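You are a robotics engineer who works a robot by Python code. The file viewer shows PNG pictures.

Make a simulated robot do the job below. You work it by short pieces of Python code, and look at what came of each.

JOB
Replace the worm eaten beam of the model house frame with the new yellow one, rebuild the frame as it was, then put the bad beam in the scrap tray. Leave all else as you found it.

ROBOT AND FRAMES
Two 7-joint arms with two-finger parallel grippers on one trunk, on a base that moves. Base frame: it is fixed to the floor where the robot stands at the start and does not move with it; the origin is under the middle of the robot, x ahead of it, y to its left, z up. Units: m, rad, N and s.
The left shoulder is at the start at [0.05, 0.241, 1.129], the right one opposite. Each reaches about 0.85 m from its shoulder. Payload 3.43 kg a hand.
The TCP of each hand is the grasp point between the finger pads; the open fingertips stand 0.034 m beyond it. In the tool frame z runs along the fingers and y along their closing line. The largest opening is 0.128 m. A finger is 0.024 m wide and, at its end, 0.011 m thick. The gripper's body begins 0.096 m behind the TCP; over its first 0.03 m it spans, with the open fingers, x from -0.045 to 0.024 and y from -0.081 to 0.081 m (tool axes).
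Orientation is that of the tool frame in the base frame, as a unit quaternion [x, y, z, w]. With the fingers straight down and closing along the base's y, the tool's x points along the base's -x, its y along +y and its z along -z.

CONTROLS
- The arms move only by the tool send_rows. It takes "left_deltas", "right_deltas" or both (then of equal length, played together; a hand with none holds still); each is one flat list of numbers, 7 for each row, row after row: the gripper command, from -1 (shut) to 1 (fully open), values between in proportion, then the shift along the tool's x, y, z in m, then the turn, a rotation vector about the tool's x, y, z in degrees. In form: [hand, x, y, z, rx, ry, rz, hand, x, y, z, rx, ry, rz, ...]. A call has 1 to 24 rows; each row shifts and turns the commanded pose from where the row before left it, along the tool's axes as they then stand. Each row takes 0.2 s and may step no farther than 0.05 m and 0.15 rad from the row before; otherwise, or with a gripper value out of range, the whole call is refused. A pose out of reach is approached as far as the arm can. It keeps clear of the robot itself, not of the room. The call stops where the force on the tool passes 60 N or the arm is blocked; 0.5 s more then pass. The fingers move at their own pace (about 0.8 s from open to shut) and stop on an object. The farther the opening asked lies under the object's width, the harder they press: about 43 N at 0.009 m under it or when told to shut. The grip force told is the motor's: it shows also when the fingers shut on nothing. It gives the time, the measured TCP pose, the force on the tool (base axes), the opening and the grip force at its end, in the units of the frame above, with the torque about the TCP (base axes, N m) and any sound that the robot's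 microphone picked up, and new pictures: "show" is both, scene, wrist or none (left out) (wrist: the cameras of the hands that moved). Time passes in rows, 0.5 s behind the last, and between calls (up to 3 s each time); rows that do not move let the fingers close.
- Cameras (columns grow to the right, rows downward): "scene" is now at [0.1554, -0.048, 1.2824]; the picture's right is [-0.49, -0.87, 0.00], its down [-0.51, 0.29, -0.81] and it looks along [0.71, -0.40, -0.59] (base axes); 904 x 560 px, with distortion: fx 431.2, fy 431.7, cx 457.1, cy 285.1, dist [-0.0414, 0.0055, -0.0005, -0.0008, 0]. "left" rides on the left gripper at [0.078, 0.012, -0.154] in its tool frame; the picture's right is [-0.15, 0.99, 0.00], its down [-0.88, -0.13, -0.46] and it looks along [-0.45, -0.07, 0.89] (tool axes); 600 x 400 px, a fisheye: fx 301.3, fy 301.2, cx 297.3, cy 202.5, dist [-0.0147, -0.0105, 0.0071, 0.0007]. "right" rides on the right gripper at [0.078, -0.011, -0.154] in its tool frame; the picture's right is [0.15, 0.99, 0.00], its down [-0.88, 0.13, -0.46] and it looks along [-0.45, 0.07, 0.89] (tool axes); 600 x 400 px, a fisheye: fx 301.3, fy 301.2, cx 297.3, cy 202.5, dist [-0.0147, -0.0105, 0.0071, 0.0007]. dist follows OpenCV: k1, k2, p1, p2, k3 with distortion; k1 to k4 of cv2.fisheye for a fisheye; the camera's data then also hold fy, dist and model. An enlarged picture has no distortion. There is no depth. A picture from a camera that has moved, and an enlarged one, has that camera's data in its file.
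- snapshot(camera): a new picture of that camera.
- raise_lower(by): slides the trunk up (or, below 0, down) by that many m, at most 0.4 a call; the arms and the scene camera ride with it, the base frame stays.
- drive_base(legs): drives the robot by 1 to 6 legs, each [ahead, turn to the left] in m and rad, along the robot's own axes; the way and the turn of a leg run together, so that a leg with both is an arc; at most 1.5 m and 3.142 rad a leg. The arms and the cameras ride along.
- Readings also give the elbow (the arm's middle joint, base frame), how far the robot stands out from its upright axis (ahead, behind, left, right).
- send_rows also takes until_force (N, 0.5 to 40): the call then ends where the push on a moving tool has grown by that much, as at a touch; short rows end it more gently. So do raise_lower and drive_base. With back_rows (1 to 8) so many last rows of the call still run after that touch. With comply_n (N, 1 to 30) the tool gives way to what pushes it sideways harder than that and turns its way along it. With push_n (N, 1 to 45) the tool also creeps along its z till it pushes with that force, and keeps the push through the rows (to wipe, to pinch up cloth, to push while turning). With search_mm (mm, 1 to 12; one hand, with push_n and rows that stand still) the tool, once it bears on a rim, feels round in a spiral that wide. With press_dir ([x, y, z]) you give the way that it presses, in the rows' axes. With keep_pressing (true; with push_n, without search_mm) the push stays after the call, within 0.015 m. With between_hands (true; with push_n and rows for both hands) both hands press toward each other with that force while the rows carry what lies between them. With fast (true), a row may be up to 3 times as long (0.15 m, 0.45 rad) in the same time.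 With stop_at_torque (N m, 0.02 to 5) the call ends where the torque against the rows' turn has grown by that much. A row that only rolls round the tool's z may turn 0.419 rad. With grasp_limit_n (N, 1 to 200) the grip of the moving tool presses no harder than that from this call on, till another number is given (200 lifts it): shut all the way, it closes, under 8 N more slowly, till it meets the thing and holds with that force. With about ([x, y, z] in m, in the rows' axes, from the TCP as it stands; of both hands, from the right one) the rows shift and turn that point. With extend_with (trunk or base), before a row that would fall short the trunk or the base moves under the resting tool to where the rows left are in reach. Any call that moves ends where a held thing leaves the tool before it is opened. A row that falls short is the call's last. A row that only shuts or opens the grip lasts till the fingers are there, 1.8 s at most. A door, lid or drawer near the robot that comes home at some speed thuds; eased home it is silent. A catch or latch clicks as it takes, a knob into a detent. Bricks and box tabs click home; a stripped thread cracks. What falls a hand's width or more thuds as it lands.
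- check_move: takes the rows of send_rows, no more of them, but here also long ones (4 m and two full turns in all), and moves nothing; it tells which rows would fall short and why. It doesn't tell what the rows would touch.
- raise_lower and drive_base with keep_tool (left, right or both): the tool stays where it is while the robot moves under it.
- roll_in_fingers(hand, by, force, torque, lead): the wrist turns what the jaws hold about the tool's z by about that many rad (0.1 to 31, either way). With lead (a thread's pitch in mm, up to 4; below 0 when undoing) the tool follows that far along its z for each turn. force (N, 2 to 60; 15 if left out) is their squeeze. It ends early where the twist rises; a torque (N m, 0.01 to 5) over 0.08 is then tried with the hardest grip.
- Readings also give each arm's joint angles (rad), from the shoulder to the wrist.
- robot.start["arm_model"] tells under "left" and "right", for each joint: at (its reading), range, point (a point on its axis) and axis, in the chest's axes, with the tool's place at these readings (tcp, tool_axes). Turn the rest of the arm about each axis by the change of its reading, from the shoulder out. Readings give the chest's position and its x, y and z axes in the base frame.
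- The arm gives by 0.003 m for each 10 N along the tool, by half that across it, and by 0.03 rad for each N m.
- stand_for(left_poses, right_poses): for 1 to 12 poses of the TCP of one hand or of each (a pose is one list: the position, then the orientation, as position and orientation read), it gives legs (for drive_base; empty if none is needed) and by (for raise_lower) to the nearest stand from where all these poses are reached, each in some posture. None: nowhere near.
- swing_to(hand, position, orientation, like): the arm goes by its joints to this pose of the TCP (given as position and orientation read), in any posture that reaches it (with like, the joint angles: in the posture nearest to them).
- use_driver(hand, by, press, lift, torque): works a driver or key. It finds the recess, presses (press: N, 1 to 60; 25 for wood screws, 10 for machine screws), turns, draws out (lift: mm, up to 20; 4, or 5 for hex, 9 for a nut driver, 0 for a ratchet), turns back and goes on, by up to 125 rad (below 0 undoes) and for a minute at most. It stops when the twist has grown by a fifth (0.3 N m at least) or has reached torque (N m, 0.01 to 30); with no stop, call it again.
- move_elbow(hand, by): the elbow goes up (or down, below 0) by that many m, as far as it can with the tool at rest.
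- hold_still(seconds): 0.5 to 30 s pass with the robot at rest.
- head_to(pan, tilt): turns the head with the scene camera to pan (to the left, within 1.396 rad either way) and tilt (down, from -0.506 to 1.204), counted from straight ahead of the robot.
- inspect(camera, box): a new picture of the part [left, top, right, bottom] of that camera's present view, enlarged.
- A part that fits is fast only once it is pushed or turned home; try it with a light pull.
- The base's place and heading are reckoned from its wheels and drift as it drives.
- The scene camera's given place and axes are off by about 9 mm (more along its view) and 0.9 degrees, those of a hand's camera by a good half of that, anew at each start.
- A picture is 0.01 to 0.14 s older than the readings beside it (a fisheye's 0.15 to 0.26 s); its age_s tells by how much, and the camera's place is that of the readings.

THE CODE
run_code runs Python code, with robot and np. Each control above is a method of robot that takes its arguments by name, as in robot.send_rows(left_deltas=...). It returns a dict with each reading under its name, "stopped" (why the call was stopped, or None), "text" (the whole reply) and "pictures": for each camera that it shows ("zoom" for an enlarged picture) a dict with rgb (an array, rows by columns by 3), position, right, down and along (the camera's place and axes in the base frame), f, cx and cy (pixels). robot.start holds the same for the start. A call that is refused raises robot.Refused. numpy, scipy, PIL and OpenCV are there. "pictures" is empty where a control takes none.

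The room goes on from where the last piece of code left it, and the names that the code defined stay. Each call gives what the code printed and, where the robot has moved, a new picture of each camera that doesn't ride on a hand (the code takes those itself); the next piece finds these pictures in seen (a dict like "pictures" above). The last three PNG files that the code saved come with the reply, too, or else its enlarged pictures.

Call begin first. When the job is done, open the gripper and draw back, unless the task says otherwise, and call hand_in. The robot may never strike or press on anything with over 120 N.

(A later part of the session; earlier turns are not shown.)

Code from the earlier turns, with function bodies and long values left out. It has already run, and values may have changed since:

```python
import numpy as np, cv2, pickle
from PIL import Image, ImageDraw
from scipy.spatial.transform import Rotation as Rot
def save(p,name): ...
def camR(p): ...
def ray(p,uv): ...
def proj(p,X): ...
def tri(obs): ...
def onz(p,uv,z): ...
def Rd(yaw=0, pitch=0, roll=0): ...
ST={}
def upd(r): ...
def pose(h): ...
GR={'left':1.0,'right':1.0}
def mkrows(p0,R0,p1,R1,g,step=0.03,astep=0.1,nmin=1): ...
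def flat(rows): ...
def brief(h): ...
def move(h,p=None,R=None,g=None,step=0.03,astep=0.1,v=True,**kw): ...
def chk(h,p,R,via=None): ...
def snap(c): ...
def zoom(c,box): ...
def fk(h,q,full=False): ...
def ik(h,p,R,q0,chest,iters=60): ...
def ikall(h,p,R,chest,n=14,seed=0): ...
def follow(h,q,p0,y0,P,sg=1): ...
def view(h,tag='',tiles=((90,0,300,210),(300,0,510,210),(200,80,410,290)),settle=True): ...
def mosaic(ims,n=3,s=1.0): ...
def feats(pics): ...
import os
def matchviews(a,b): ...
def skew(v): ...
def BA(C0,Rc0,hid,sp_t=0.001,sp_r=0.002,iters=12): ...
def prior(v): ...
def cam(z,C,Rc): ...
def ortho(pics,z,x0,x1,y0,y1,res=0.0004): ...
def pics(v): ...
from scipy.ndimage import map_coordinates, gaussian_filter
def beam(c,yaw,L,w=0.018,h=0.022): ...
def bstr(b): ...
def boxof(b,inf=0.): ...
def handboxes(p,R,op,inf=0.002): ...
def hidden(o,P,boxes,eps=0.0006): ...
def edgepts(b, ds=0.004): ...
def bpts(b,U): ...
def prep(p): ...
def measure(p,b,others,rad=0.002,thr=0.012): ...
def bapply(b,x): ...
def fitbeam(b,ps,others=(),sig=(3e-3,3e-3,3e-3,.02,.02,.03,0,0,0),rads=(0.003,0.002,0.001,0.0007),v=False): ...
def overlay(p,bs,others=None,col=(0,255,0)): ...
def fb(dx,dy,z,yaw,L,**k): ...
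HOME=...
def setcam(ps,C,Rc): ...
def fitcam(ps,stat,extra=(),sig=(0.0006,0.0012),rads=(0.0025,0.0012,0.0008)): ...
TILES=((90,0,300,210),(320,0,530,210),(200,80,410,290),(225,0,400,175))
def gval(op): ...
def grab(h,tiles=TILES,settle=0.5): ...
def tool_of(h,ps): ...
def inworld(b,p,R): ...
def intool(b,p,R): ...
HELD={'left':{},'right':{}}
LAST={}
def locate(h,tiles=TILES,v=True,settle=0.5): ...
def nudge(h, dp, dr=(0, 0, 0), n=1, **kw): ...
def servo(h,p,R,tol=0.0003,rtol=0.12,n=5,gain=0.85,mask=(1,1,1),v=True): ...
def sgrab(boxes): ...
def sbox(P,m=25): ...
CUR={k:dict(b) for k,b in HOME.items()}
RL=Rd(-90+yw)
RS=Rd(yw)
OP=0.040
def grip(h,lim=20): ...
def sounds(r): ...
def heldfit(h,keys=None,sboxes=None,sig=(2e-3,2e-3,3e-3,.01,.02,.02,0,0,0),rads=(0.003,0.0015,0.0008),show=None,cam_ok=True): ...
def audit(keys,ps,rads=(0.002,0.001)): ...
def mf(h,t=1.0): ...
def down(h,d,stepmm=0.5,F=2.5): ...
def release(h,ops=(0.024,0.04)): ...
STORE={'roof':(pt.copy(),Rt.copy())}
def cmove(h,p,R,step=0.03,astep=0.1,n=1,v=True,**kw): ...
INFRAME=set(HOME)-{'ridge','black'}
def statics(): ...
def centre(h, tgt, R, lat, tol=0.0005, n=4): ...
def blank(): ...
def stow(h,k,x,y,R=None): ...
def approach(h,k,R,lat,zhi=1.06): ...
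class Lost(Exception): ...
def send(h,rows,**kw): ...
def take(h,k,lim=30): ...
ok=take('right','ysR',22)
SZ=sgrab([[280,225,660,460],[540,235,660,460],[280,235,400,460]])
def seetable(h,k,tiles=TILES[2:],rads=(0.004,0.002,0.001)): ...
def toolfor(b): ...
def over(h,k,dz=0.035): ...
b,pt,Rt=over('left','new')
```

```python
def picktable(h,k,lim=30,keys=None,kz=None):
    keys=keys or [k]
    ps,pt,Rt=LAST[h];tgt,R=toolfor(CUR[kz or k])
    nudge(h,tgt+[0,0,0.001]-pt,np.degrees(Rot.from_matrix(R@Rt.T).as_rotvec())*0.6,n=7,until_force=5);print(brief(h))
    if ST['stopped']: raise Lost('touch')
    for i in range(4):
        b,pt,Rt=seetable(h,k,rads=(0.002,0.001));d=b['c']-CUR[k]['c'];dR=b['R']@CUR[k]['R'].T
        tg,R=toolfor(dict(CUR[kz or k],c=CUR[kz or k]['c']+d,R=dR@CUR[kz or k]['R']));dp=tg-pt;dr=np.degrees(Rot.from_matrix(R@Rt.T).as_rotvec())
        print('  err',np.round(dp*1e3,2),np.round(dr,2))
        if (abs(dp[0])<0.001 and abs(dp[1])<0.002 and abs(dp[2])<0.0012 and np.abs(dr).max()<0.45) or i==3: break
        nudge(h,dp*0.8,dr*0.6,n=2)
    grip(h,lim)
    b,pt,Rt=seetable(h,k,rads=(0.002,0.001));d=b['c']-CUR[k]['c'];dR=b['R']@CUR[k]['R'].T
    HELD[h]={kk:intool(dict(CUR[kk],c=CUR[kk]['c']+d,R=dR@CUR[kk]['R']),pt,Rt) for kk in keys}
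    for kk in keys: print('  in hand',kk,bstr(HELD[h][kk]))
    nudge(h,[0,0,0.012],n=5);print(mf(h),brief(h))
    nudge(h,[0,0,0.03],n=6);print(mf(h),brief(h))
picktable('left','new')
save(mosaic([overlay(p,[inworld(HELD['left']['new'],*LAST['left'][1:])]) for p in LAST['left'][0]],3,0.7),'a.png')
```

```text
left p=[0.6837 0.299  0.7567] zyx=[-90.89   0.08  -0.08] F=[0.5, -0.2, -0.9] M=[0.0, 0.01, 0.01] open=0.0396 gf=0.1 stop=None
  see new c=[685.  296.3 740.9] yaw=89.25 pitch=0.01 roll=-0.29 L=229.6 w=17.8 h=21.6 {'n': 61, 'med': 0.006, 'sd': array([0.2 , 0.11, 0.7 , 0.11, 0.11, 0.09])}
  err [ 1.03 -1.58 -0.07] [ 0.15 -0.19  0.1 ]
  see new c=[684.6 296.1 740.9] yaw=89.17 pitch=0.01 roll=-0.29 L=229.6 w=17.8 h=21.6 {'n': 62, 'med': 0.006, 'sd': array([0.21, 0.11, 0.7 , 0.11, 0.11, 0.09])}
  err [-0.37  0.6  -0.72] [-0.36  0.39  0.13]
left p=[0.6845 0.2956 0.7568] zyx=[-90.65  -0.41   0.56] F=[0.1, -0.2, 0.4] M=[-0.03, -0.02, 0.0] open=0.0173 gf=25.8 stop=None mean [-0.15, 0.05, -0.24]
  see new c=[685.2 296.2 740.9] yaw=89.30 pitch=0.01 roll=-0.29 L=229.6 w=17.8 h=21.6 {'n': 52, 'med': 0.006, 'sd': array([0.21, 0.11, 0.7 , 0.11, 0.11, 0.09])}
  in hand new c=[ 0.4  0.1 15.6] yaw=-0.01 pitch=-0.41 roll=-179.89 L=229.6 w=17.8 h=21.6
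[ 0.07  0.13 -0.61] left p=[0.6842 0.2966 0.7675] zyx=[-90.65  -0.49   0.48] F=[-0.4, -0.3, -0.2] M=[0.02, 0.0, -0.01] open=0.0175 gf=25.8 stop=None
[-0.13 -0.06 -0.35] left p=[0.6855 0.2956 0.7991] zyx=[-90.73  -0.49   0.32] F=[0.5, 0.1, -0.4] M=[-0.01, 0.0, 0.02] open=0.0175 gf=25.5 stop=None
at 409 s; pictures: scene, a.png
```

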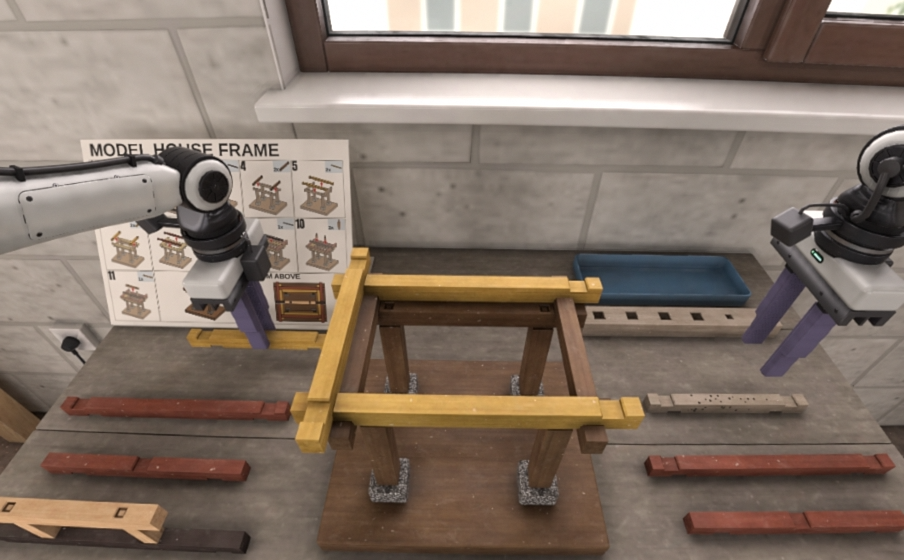

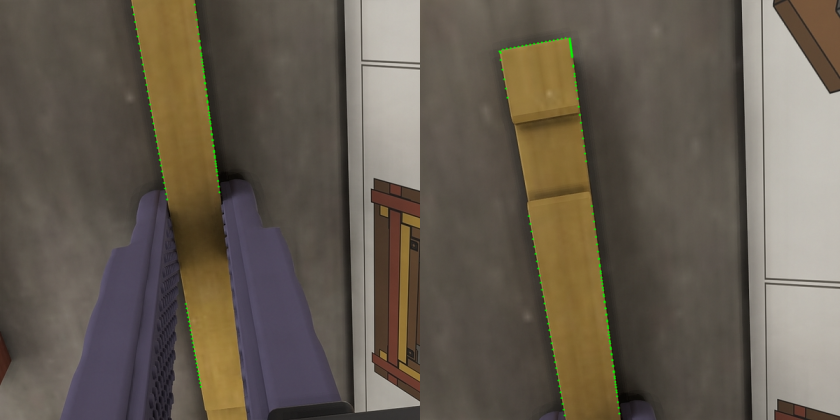

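```python
FLIP=np.diag([-1.,-1,1])
def near(b,Rcur):
    t=dict(b)
    if t['R'][:,0]@Rcur[:,0]<0: t['R']=t['R']@FLIP
    return t
def toolat(h,k,home,Rapprox):
    b=HELD[h][k];t=near(home,Rapprox@b['R']);R=t['R']@b['R'].T;return t['c']-R@b['c'],R
def heldnow(h,k,home,sboxes=None,update=False):
    pc,Rc_=locate(h,v=False)
    if sboxes:
        b=heldfit(h,[k],sboxes=sboxes,sig=(2e-3,1e-3,1e-3,.004,.01,.01,0,0,0))[k]
        if update: HELD[h][k]=intool(b,pc,Rc_)
    else: b=inworld(HELD[h][k],pc,Rc_)
    t=near(home,b['R']);dp=t['c']-b['c'];dr=np.degrees(Rot.from_matrix(t['R']@b['R'].T).as_rotvec())
    print('  to seat mm',np.round(dp*1e3,2),'deg',np.round(dr,2),'F',ST[h+'_mean force'],'M',ST[h+'_moment']);return dp,dr
move('right',[0.56,-0.45,0.90],RL)
pT,RT=toolat('left','new',HOME['ysR'],RS);print(pT)
via=[([0.62,0.36,0.88],RL),([0.56,0.37,1.03],RL),([0.54,0.33,1.03],RT),([pT[0],pT[1],1.03],RT)]
t=chk('left',pT,RT,via=via);print(t)
if 'every row' in t:
    for pp,RR in via: move('left',pp,RR,step=0.02)
    move('left',pT+[0,0,0.022],RT,step=0.008)
    dp,dr=heldnow('left','new',HOME['ysR'],sboxes=[[280,225,680,460],[540,215,680,450]],update=True)
    bw=inworld(HELD['left']['new'],*LAST['left'][1:])
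    save(mosaic([overlay(p,statics()+[bw]) for p in LAST['left'][0][2:]+LAST['scene'][1:]],3,0.7),'a.png')
```

```text
right p=[ 0.5597 -0.4517  0.8989] zyx=[-90.16  -0.32  -0.32] F=[0.0, 0.1, 0.2] M=[0.0, -0.03, 0.01] open=0.0397 gf=0.0 stop=None
[ 0.5387 -0.1243  0.9802]
every row is in reach
left p=[0.6219 0.3578 0.8805] zyx=[-90.16   0.08  -0.08] F=[0.2, 0.2, -0.4] M=[-0.05, -0.03, -0.03] open=0.0175 gf=25.1 stop=None
left p=[0.5572 0.3746 1.0278] zyx=[-90.16   0.08  -0.08] F=[0.0, 0.4, -0.8] M=[-0.02, 0.01, -0.01] open=0.0175 gf=25.8 stop=None
left p=[0.5416 0.327  1.029 ] zyx=[-0.57  0.46  0.12] F=[0.4, -0.3, -0.2] M=[0.04, 0.02, 0.04] open=0.0175 gf=24.9 stop=None
left p=[ 0.5372 -0.1228  1.0305] zyx=[-0.34  0.69 -0.11] F=[0.7, 0.2, -1.4] M=[-0.02, -0.02, -0.01] open=0.0175 gf=26.0 stop=None
left p=[ 0.5398 -0.122   1.0028] zyx=[-0.34 -0.    0.34] F=[-0.2, 0.2, -0.3] M=[-0.02, -0.02, 0.02] open=0.0175 gf=25.2 stop=None
 held new c=[ 538.6 -121.6  986.8] yaw=179.46 pitch=0.08 roll=-0.03 L=229.6 w=17.8 h=21.6 {'n': 215, 'med': 0.12, 'sd': array([0.2 , 0.1 , 0.39, 0.21, 0.24, 0.06])} slip mm [-0.8   0.95  0.09]
  to seat mm [ -0.33  -2.53 -22.15] deg [-0.03  0.08  0.23] F [-0.06, -0.29, -0.58] M [0.01, 0.01, 0.0]
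at 425 s; pictures: scene, a.png
```

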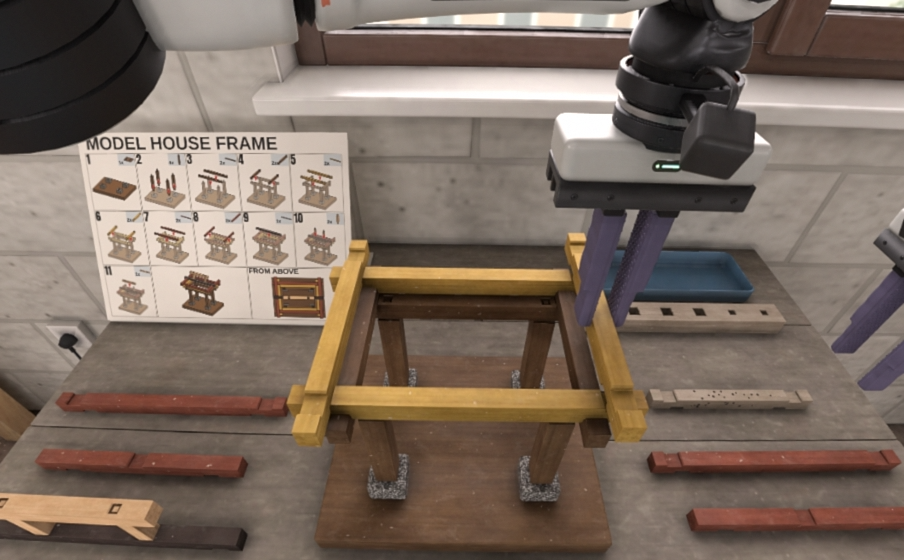

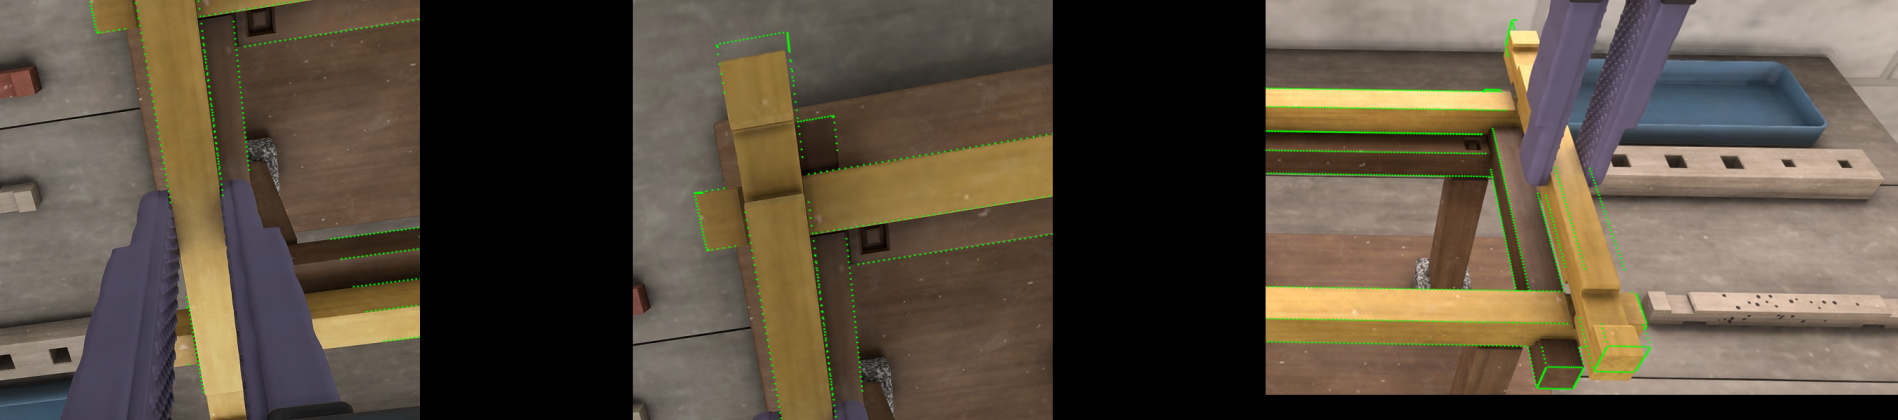

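```python
ps,pc,Rc_=LAST['left'];SZ=LAST['scene']
b0=inworld(HELD['left']['new'],pc,Rc_)
best=[]
for dz in(-0.004,-0.008,-0.012):
    b=dict(b0,c=b0['c']+[0,0,dz])
    b,info=fitbeam(b,ps+SZ,[boxof(x,0.0005) for x in statics()],sig=(5e-3,2e-3,5e-3,.01,.05,.02,0,0,0),rads=(0.005,0.003,0.0015,0.0008))
    print(bstr(b),info);best.append((info['med'],b))
b=min(best,key=lambda x:x[0])[1];print('in hand',bstr(intool(b,pc,Rc_)))
save(mosaic([overlay(p,statics()+[b]) for p in ps[2:]],2),'a.png')
save(mosaic([overlay(SZ[1],statics()+[b]),zoom('scene',[550,260,680,450])],2),'b.png')
```

```text
c=[ 540.1 -122.4  976.6] yaw=179.67 pitch=0.30 roll=0.53 L=229.6 w=17.8 h=21.6 {'n': 293, 'med': 0.05, 'sd': array([0.08, 0.07, 0.21, 0.25, 0.13, 0.04])}
c=[ 540.1 -122.4  976.6] yaw=179.66 pitch=0.29 roll=0.53 L=229.6 w=17.8 h=21.6 {'n': 293, 'med': 0.049, 'sd': array([0.08, 0.07, 0.21, 0.25, 0.13, 0.04])}
c=[ 540.1 -122.4  976.6] yaw=179.66 pitch=0.28 roll=0.54 L=229.6 w=17.8 h=21.6 {'n': 293, 'med': 0.049, 'sd': array([0.08, 0.07, 0.21, 0.25, 0.13, 0.04])}
in hand c=[-0.3  0.2 25.7] yaw=0.02 pitch=-0.28 roll=-179.22 L=229.6 w=17.8 h=21.6
at 425 s; pictures: a.png, b.png
```

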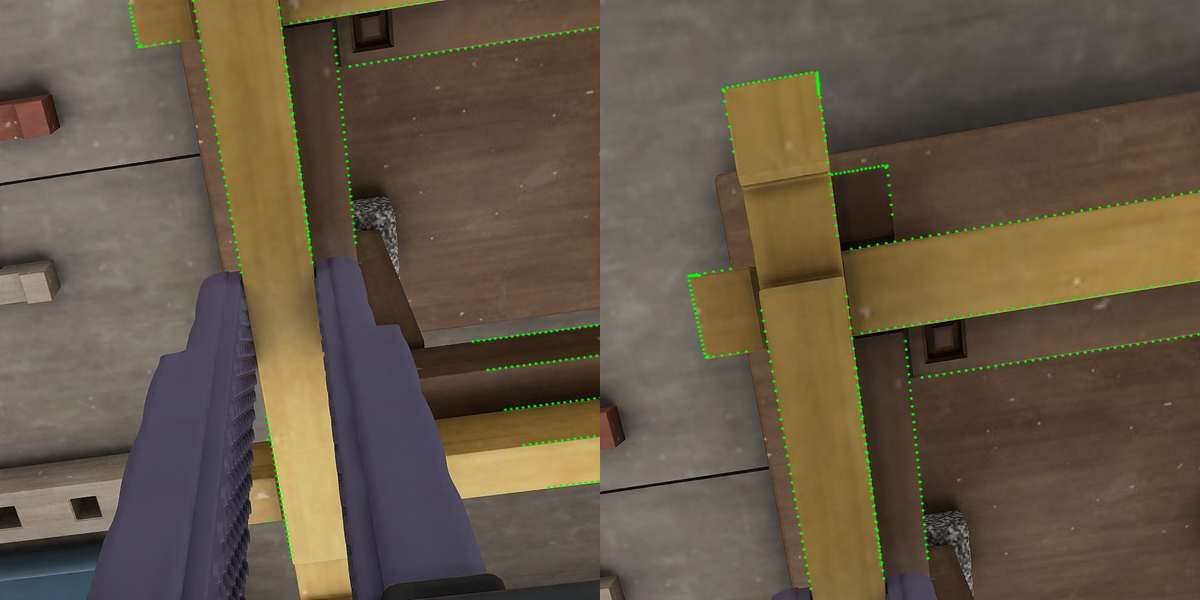

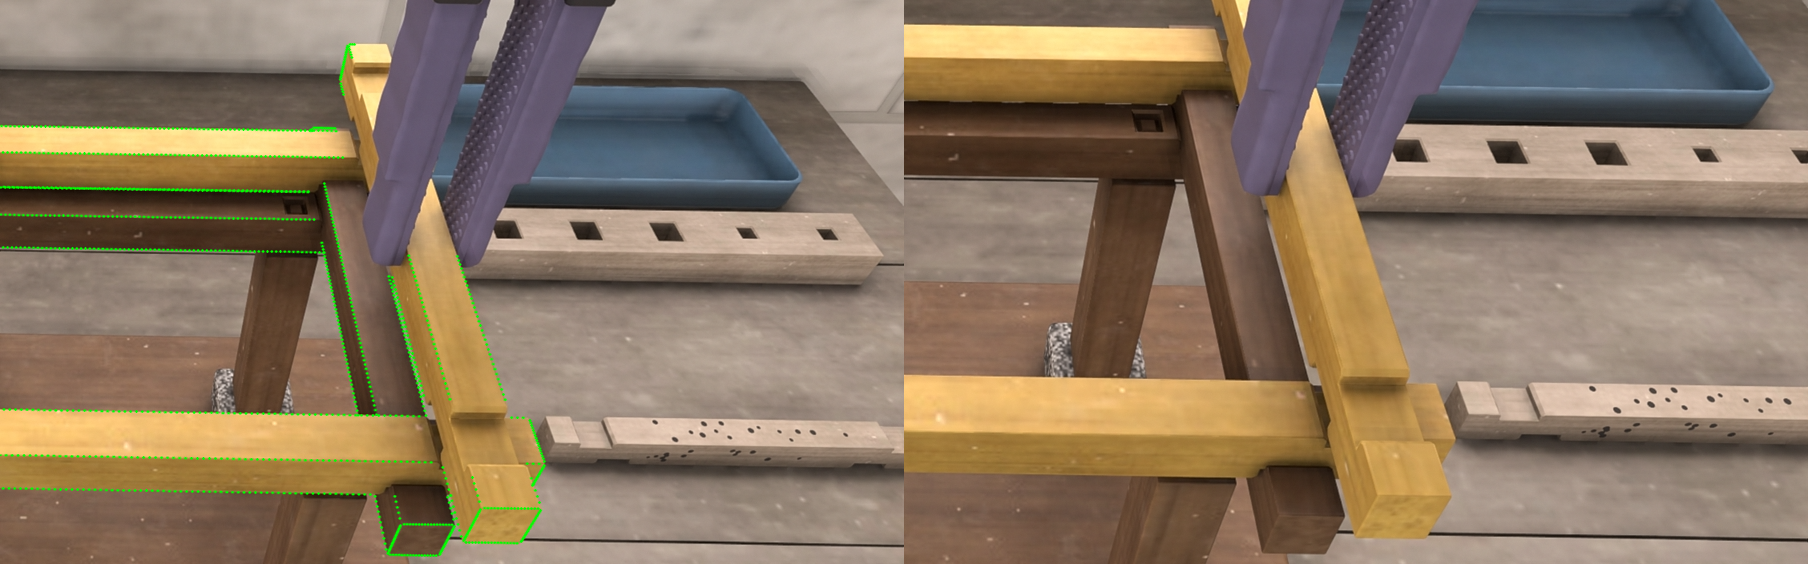

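```python
HELD['left']['new']=intool(b,pc,Rc_)
def heldnow(h,k,home,sboxes,wide=False,keys=None):
    pc,Rc_=locate(h,v=False);ps=LAST[h][0]
    Wd={kk:inworld(x,pc,Rc_) for kk,x in HELD[h].items()}
    SZ=sgrab(sboxes);fitcam(SZ,statics(),[boxof(x,0.002) for x in Wd.values()]);LAST['scene']=SZ
    oth=[boxof(x,0.0005) for x in statics()]+[boxof(x,0.0005) for kk,x in Wd.items() if kk!=k]
    c=[]
    for dz in((0,-0.005,-0.01) if wide else (0,)):
        b,info=fitbeam(dict(Wd[k],c=Wd[k]['c']+[0,0,dz]),ps+SZ,oth,sig=(3e-3,1e-3,3e-3,.005,.03,.01,0,0,0),rads=(0.004,0.002,0.0008) if wide else (0.002,0.0008))
        if info: c.append((info['med']/np.sqrt(info['n']),info,b))
    _,info,b=min(c,key=lambda x:x[0])
    slip=(b['c']-Wd[k]['c'])*1e3
    dRr=b['R']@Wd[k]['R'].T
    for kk in HELD[h]: HELD[h][kk]=intool(dict(Wd[kk],c=b['c']+dRr@(Wd[kk]['c']-Wd[k]['c']),R=dRr@Wd[kk]['R']),pc,Rc_)
    t=near(home,b['R']);dp=t['c']-b['c'];dr=np.degrees(Rot.from_matrix(t['R']@b['R'].T).as_rotvec())
    print('  to seat mm',np.round(dp*1e3,2),'deg',np.round(dr,2),'slip',np.round(slip,2),'fit',info['n'],info['med'],'F',ST[h+'_mean force'],'M',ST[h+'_moment'],'op',ST[h+'_opening']);return dp,dr
def showheld(h,s=0.7):
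    bw=[inworld(x,*LAST[h][1:]) for x in HELD[h].values()]
    save(mosaic([overlay(p,statics()+bw) for p in [LAST[h][0][3],LAST['scene'][-1]]],2,s),'a.png')
SB=[[280,225,680,460],[540,215,680,450]]
dp,dr=heldnow('left','new',HOME['ysR'],SB)
for i in range(3):
    if np.abs(dp[:2]).max()<0.0007 and abs(dr[2])<0.25: break
    nudge('left',np.r_[dp[:2]*0.8,dp[2]+0.0125],dr*[0.3,0.5,0.6],n=2)
    dp,dr=heldnow('left','new',HOME['ysR'],SB)
showheld('left')
```

```text
to seat mm [ -1.91  -1.66 -12.16] deg [0.62 0.32 0.03] slip [-0.01 -0.   -0.03] fit 293 0.046 F [-0.52, 0.03, -0.45] M [0.03, 0.03, -0.02] op 0.0175
  to seat mm [ -0.7    0.64 -12.84] deg [ 0.66 -0.16  0.03] slip [-0.02  0.03  0.06] fit 294 0.045 F [-0.26, 0.18, -0.51] M [-0.02, 0.0, -0.01] op 0.0175
  to seat mm [ -0.76  -0.35 -13.81] deg [0.22 0.39 0.02] slip [-0.03 -0.03  0.29] fit 299 0.073 F [0.17, 0.2, -0.44] M [0.0, -0.01, 0.01] op 0.0175
  to seat mm [  0.25  -0.24 -12.48] deg [ 0.23 -0.15  0.04] slip [ 0.04  0.06 -0.21] fit 303 0.045 F [0.29, 0.36, -0.97] M [0.0, 0.01, -0.01] op 0.0175
at 429 s; pictures: scene, a.png
```

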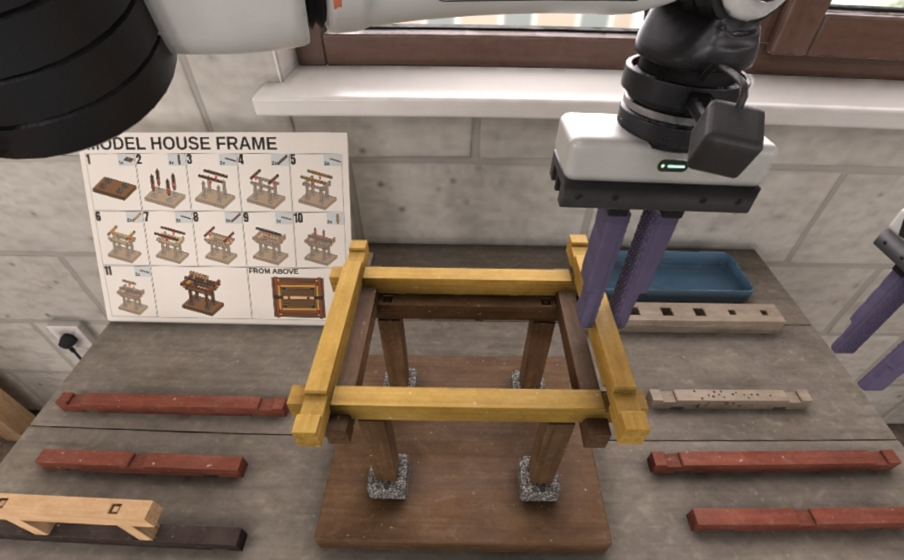

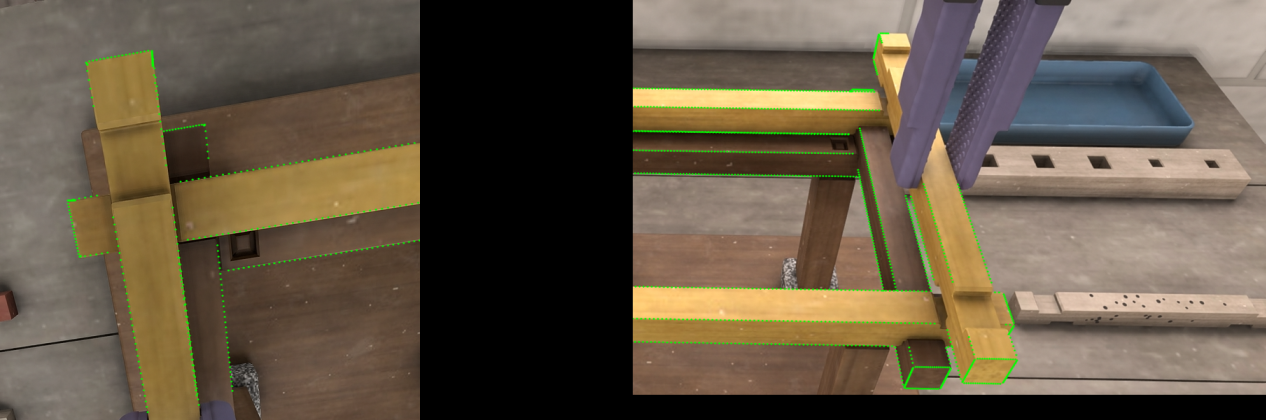

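```python
r=down('left',0.0145,F=3.0)
dp,dr=heldnow('left','new',HOME['ysR'],SB)
showheld('left')
```

```text
STOPPED stopped in row 5 (left hand): the force on the tool changed by as much as was asked; the commanded pose now lies on the row's line, as far along as the tool got
left p=[ 0.5378 -0.1265  0.9914] zyx=[-0.23  0.46  0.92] F=[-0.5, 0.2, 0.1] M=[-0.05, -0.06, 0.01] open=0.0175 gf=25.3 stop=stopped in row 5 (left hand): the force on the tool changed by as much as was asked; the commanded pose now lies on the row's line, as far along as the tool got []
  to seat mm [-0.07  0.56  0.05] deg [-0.01  0.   -0.07] slip [0.22 0.14 0.01] fit 291 0.075 F [0.6, 0.21, 0.13] M [0.02, -0.07, 0.01] op 0.0175
at 436 s; pictures: scene, a.png
```

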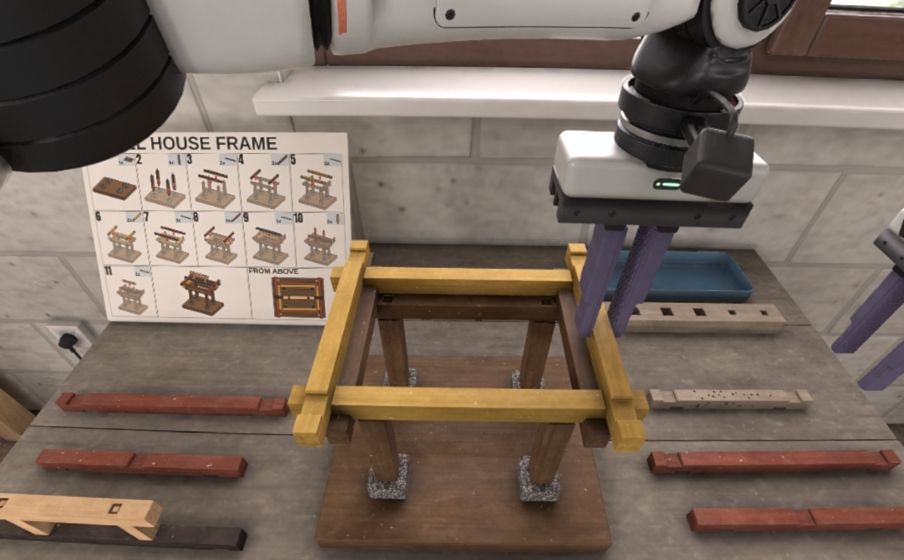

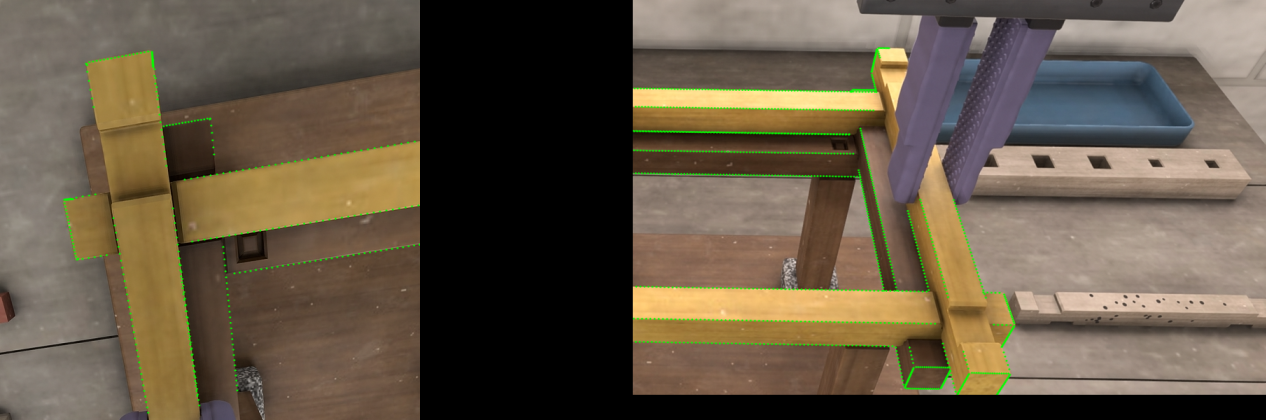

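```python
def letgo(h,names):
    release(h,(0.024,0.036));HELD[h]={}
    for k,hk in names.items(): CUR.pop(k,None);CUR[hk]=dict(HOME[hk]);INFRAME.add(hk)
letgo('left',{'new':'ysR'})
nudge('left',[0,0,0.03],n=5);GR['left']=gval(OP);nudge('left',[0,0.0,0.04],n=3)
locate('left')
SZ=sgrab([[280,225,680,460],[540,215,680,450]]);print(fitcam(SZ,statics())[2])
audit(['ysR','ysL','ylN','ylF'],SZ+LAST['left'][0])
save(mosaic([overlay(LAST['left'][0][2],statics()),SZ[1]],2,0.8),'a.png')
```

```text
left p=[ 0.5378 -0.1265  0.9914] zyx=[-0.23  0.46  0.92] F=[-0.1, 0.2, 0.1] M=[-0.02, -0.01, -0.02] open=0.0362 gf=0.1 stop=None
loc left [ 537.21 -124.64 1059.71] [-0.39  0.41  0.77] {'n': 852, 'med': 0.119, 'dx': array([-0.56,  0.06, -0.01, -0.04, -0.03,  0.03])} F [-0.16, 0.18, 0.17] M [0.01, 0.0, 0.02]
{'n': 1581, 'med': 0.112, 'dx': array([-0.28,  0.32, -0.4 , -0.  , -0.02,  0.01])}
ysR off mm [ 0.   -0.05  0.04] deg [-0.55  0.02  0.  ] {'n': 403, 'med': 0.046, 'sd': array([0.08, 0.05, 0.13, 0.21, 0.07, 0.03])}
ysL off mm [ 0.32 -0.17  0.06] deg [ 0.91 -0.03 -0.01] {'n': 322, 'med': 0.043, 'sd': array([0.08, 0.08, 0.1 , 0.21, 0.07, 0.05])}
ylN off mm [ 0.21  0.17 -0.29] deg [-0.03  0.04 -0.01] {'n': 427, 'med': 0.039, 'sd': array([0.1 , 0.06, 0.11, 0.22, 0.09, 0.05])}
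ylF off mm [ 0.11  0.08 -0.13] deg [-0.01 -0.25 -0.  ] {'n': 467, 'med': 0.058, 'sd': array([0.12, 0.11, 0.11, 0.21, 0.09, 0.09])}
at 441 s; pictures: scene, a.png
```

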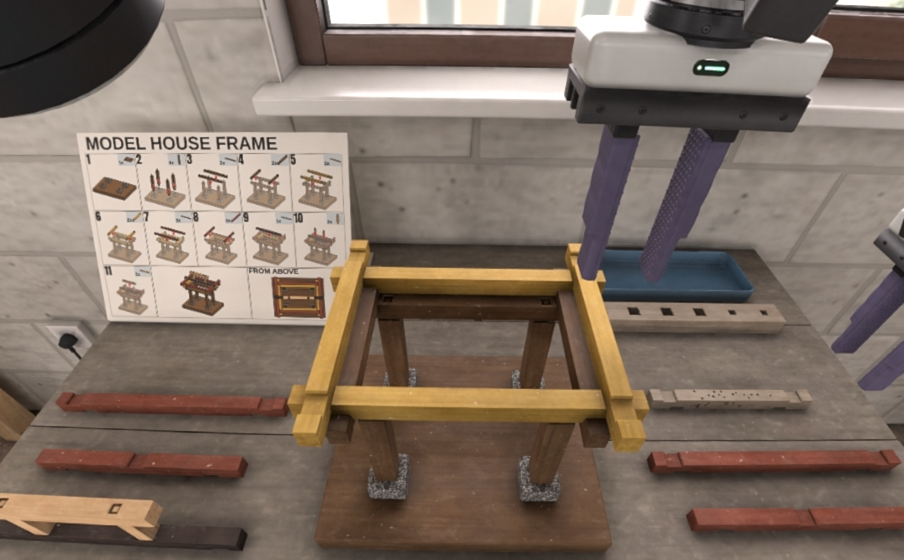

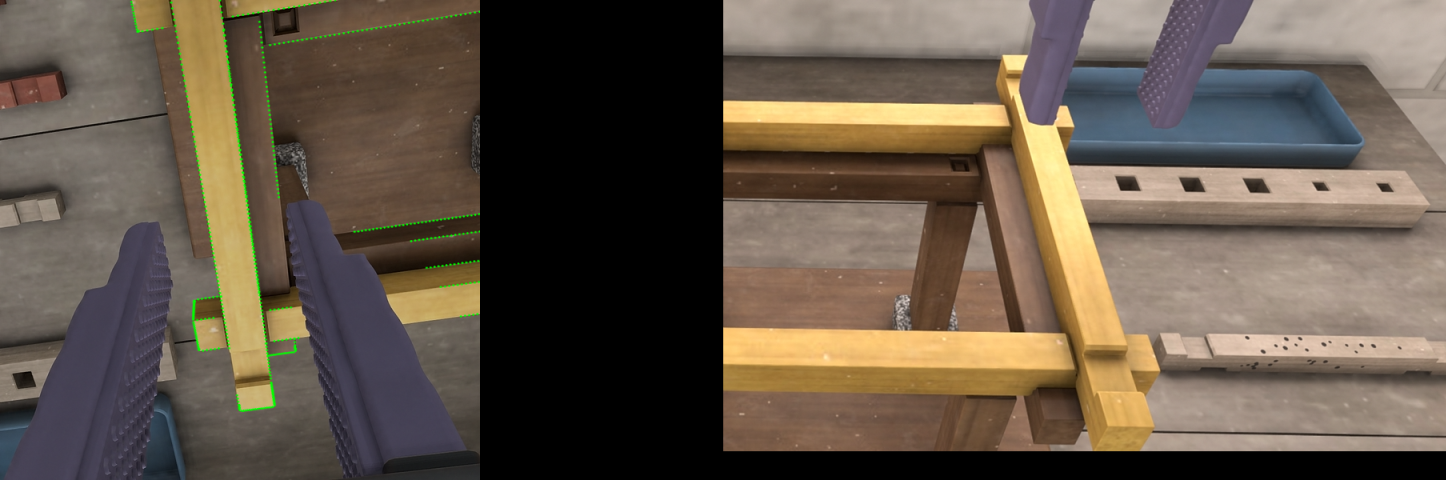

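```python
import glob
fs=sorted(glob.glob('*scene*.png'),key=os.path.getmtime);print(fs[-10:])
ims=[np.array(Image.open(f).convert('RGB')) for f in fs[-8:]]
save(mosaic([cv2.resize(i[290:380,170:340],None,fx=2.6,fy=2.6,interpolation=cv2.INTER_CUBIC) for i in ims],4),'a.png')
```

```text
[]
Traceback (most recent call last):
  File "code63", line 5, in <module>
    save(mosaic([cv2.resize(i[290:380,170:340],None,fx=2.6,fy=2.6,interpolation=cv2.INTER_CUBIC) for i in ims],4),'a.png')
         ~~~~~~^^^^^^^^^^^^^^^^^^^^^^^^^^^^^^^^^^^^^^^^^^^^^^^^^^^^^^^^^^^^^^^^^^^^^^^^^^^^^^^^^^^^^^^^^^^^^^^^^^
  File "code17", line 10, in mosaic
    H=max(i.shape[0] for i in ims);W=max(i.shape[1] for i in ims)
ValueError: max() iterable argument is empty
at 441 s; pictures: none, as the robot has not moved
```

```python
def inhand(h,k,tol=0.002):
    ps,pt,Rt=grab(h,TILES[2:],settle=0.5);W=inworld(HELD[h][k],pt,Rt);c=[]
    for dz in(0,-0.005,-0.01):
        b,info=fitbeam(dict(W,c=W['c']+[0,0,dz]),ps,[],sig=(1e-3,5e-4,4e-3,.001,.004,.004,0,0,0),rads=(0.002,0.001,0.0005))
        if info: c.append((info['med']/info['n']**2,info,b))
    _,info,b=min(c,key=lambda x:x[0]);s=(b['c']-W['c'])
    print('  in-hand slip mm',np.round(s*1e3,1),info['n'],info['med'],'Fz',ST[h+'_mean force'][2],'op',ST[h+'_opening'],'gf',ST[h+'_grip_force'])
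    if abs(s[2])>tol:
        save(mosaic([overlay(p,[W]) for p in ps],2),'a.png');raise Lost('slip')
move('left',[0.56,0.38,1.05],RL,v=False)
move('left',[0.585,0.40,0.87],RL)
b,pt,Rt=over('left','rlN')
picktable('left','rlN',lim=200)
inhand('left','rlN')
blank()
```

```text
left p=[0.5885 0.3982 0.8708] zyx=[-90.32  -0.08   0.08] F=[-0.1, 0.1, 0.5] M=[0.02, -0.05, 0.01] open=0.0404 gf=0.1 stop=None
left p=[0.5853 0.4005 0.7904] zyx=[-89.84  -0.08   0.24] F=[0.3, 0.5, -0.3] M=[0.03, 0.01, -0.01] open=0.0404 gf=0.1 stop=None
  see rlN c=[584.3 399.1 741.2] yaw=90.05 pitch=0.02 roll=-0.13 L=319.6 w=17.8 h=21.6 {'n': 72, 'med': 0.012, 'sd': array([3.  , 0.09, 0.7 , 0.11, 0.11, 0.06])}
left p=[0.5819 0.3982 0.7564] zyx=[-89.68  -0.08   0.24] F=[0.5, -0.4, 0.1] M=[-0.01, 0.01, -0.02] open=0.0404 gf=0.1 stop=None
  see rlN c=[583.9 399.1 741.2] yaw=90.13 pitch=0.02 roll=-0.13 L=319.6 w=17.8 h=21.6 {'n': 62, 'med': 0.016, 'sd': array([3.  , 0.1 , 0.7 , 0.11, 0.11, 0.07])}
  err [ 1.18  0.98 -0.  ] [-0.11  0.16 -0.11]
  see rlN c=[583.9 399.1 741.2] yaw=90.13 pitch=0.02 roll=-0.13 L=319.6 w=17.8 h=21.6 {'n': 61, 'med': 0.012, 'sd': array([3.  , 0.11, 0.7 , 0.11, 0.11, 0.08])}
  err [ 0.03  0.16 -0.27] [-0.09  0.09 -0.12]
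left p=[0.5841 0.3992 0.756 ] zyx=[-89.84   0.32  -0.  ] F=[0.9, 0.0, 0.5] M=[-0.02, 0.03, -0.01] open=0.0176 gf=43.0 stop=None mean [-0.08, -0.33, -0.13]
  see rlN c=[584.2 399.1 741.2] yaw=90.16 pitch=0.02 roll=-0.13 L=319.6 w=17.8 h=21.6 {'n': 52, 'med': 0.014, 'sd': array([3.  , 0.12, 0.7 , 0.11, 0.11, 0.08])}
  in hand rlN c=[-0.6  0.1 15. ] yaw=0.04 pitch=-0.05 roll=179.51 L=319.6 w=17.8 h=21.6
[-0.09 -0.2  -0.58] left p=[0.5851 0.3988 0.7684] zyx=[-89.84   0.32  -0.  ] F=[0.2, 0.9, -1.5] M=[-0.01, 0.01, 0.0] open=0.0176 gf=42.8 stop=None
[-0.24 -0.25 -0.65] left p=[0.585  0.3984 0.7994] zyx=[-89.84   0.32  -0.  ] F=[-0.7, 1.1, -0.4] M=[0.02, -0.03, -0.01] open=0.0176 gf=43.3 stop=None
  in-hand slip mm [-0.5  0.  -6.4] 55 0.037 Fz -0.29 op 0.0176 gf 43.1
Traceback (most recent call last):
  File "code64", line 15, in <module>
    inhand('left','rlN')
    ~~~~~~^^^^^^^^^^^^^^
  File "code64", line 10, in inhand
    save(mosaic([overlay(p,[W]) for p in ps],2),'a.png');raise Lost('slip')
                                                         ^^^^^^^^^^^^^^^^^^
Lost: slip
at 460 s; pictures: scene, a.png
```

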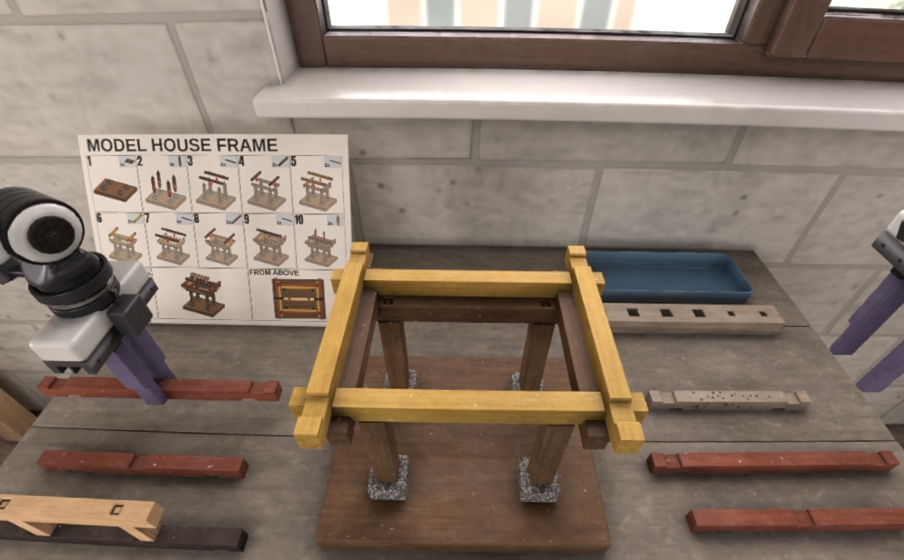

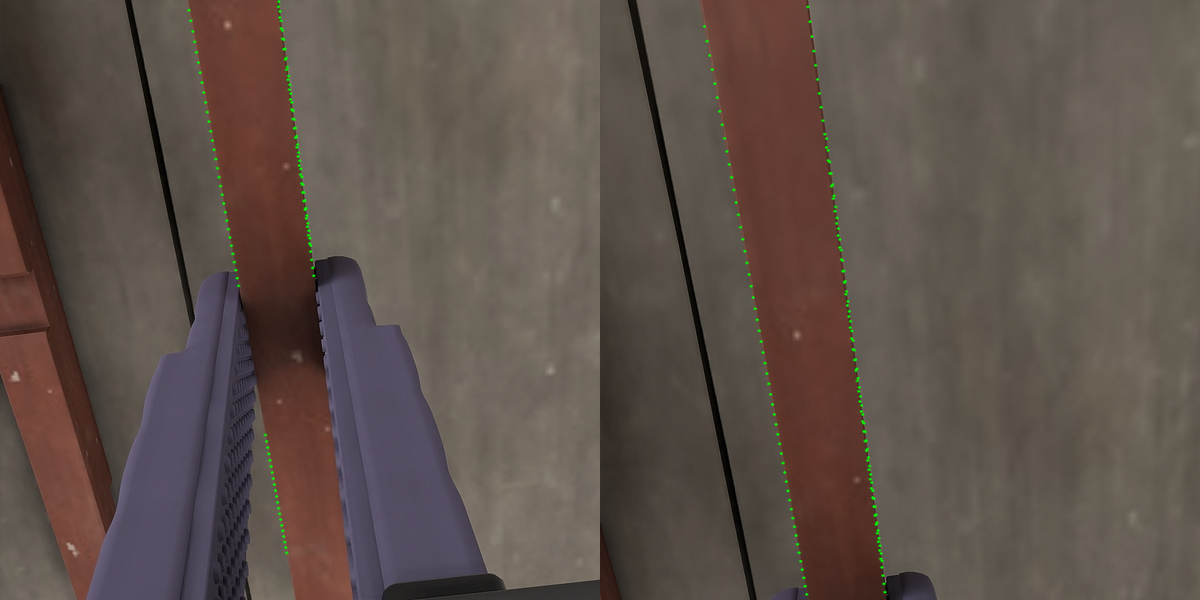

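```python
def strip(p,W,u0,u1,dz=0,du=0,res=0.0002):
    us=np.arange(u0,u1,res)+du;vs=np.arange(-0.007,0.00701,res);UU,VV=np.meshgrid(us,vs,indexing='ij')
    P=W['c']+np.stack([UU.ravel(),VV.ravel(),np.full(UU.size,dz)],1)@W['R'].T
    uv=proj(p,P).reshape(UU.shape+(2,)).astype(np.float32)
    g=np.log(cv2.remap(p['rgb'],uv[...,0],uv[...,1],cv2.INTER_LINEAR).astype(np.float32).sum(2)+30)
    g=gaussian_filter(g,1.5)-gaussian_filter(g,8);return g-g.mean()
REF={}
def setref(h,k):
    ps,pt,Rt=LAST[h];REF[h]=(ps[-2],inworld(HELD[h][k],pt,Rt),Rt)
def inhand(h,k,tol=0.002):
    ps,pt,Rt=grab(h,TILES[2:3],settle=0.5);W=inworld(HELD[h][k],pt,Rt);p0,W0,R0=REF[h]
    sg=np.sign(W0['R'][:,0]@R0[:,0]);rng=[(0.018,0.06),(-0.06,-0.015)] if k!='ridge' else [(0.015,0.06)]
    rng=[tuple(sorted((a*sg,b*sg))) for a,b in rng]
    A=np.concatenate([strip(p0,W0,*r) for r in rng]);sc=[];dzs=np.arange(-0.016,0.0041,0.0005)
    for dz in dzs:
        Bq=np.concatenate([strip(ps[0],W,*r,dz=dz) for r in rng]);sc.append((A*Bq).sum()/np.sqrt((A*A).sum()*(Bq*Bq).sum()))
    i=int(np.argmax(sc));print('  in-hand slip mm %.1f corr %.2f (at 0: %.2f)'%(dzs[i]*1e3,sc[i],sc[32]),'Fz',ST[h+'_mean force'][2],'op',ST[h+'_opening'],'gf',ST[h+'_grip_force'])
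    if abs(dzs[i])>tol:
        save(mosaic([p0,ps[0]],2),'a.png');raise Lost('slip')
    return p0,ps[0]
setref('left','rlN')
save(mosaic(inhand('left','rlN'),2),'a.png')
```

```text
in-hand slip mm 0.0 corr 0.97 (at 0: 0.97) Fz -0.65 op 0.0176 gf 42.5
at 461 s; pictures: scene, a.png
```

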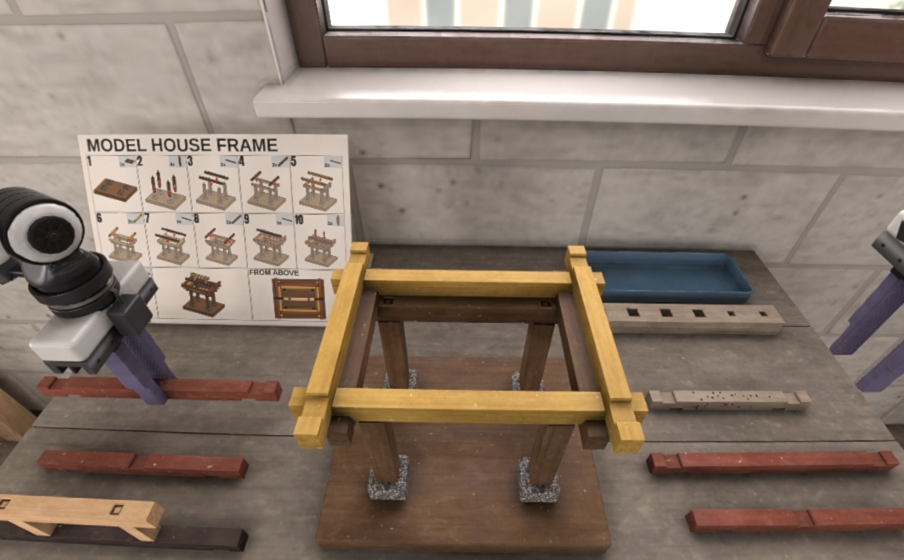

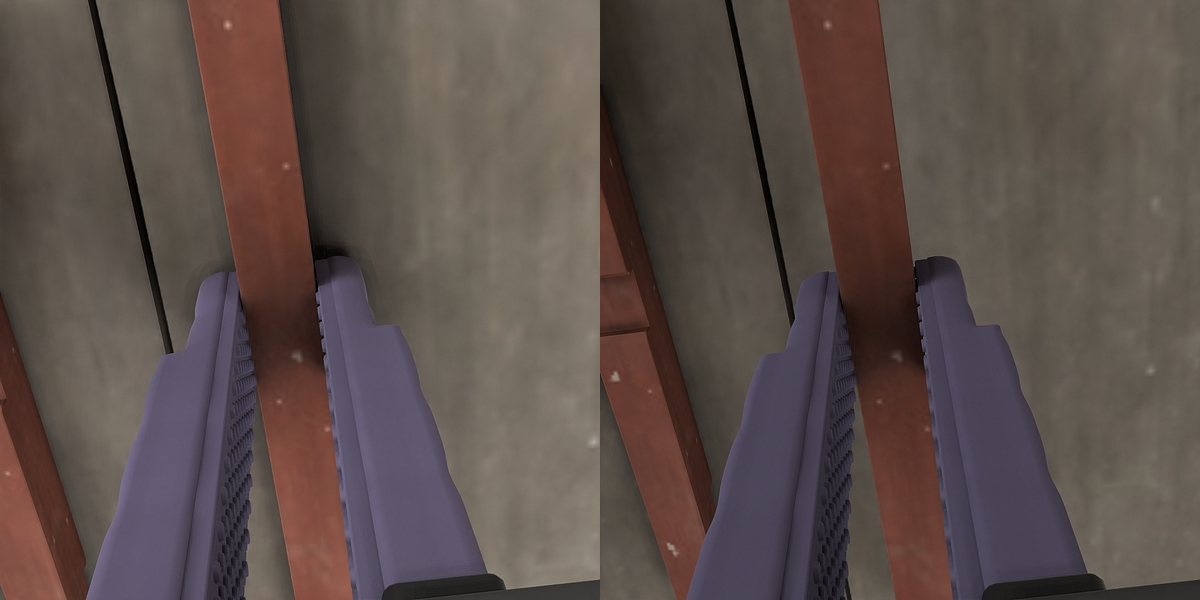

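```python
def carry(h,k,home,Rapp,via,kchk=None,hov=0.022):
    pT,RT=toolat(h,k,home,Rapp)
    via=[(p,RT if R is None else R) for p,R in via];via.append(([pT[0],pT[1],via[-1][0][2]],RT))
    t=chk(h,pT,RT,via=via)
    if 'every row' not in t: print(t);raise Lost('reach')
    for pp,RR in via:
        move(h,pp,RR,step=0.02,v=False);inhand(h,kchk or k)
    move(h,pT+[0,0,hov],RT,step=0.008)
def align(h,k,home,SB,hz=0.0125,n=4,tol=0.0007):
    dp,dr=heldnow(h,k,home,SB)
    for i in range(n):
        if np.abs(dp[:2]).max()<tol and abs(dr[2])<0.25 and dp[2]>-hz-0.003 and np.abs(dr[:2]).max()<0.6: return True
        nudge(h,np.r_[dp[:2]*0.8,dp[2]+hz],dr*[0.5,0.5,0.6],n=3,until_force=4)
        dp,dr=heldnow(h,k,home,SB)
    return np.abs(dp[:2]).max()<0.001 and abs(dr[2])<0.33
carry('left','rlN',HOME['rlN'],RL,[([0.585,0.40,1.04],RL),([0.54,0.05,1.04],RL)])
SB=[[235,300,460,470],[480,300,705,470]]
dp,dr=heldnow('left','rlN',HOME['rlN'],SB,wide=True)
showheld('left')
```

```text
in-hand slip mm 0.0 corr 0.95 (at 0: 0.95) Fz -0.68 op 0.0176 gf 43.2
  in-hand slip mm 0.0 corr 0.92 (at 0: 0.92) Fz -0.9 op 0.0176 gf 42.9
  in-hand slip mm 0.0 corr 0.92 (at 0: 0.92) Fz -0.34 op 0.0176 gf 43.0
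left p=[ 0.4481 -0.006   1.0145] zyx=[-90.41   0.48   0.33] F=[0.1, 0.1, -1.3] M=[-0.04, 0.0, 0.0] open=0.0176 gf=43.6 stop=None
  to seat mm [  0.97   0.85 -22.08] deg [-0.03 -0.06  0.15] slip [ 0.05  1.5  -0.44] fit 188 0.041 F [0.02, -0.2, -0.56] M [0.02, 0.02, 0.0] op 0.0176
at 472 s; pictures: scene, a.png
```

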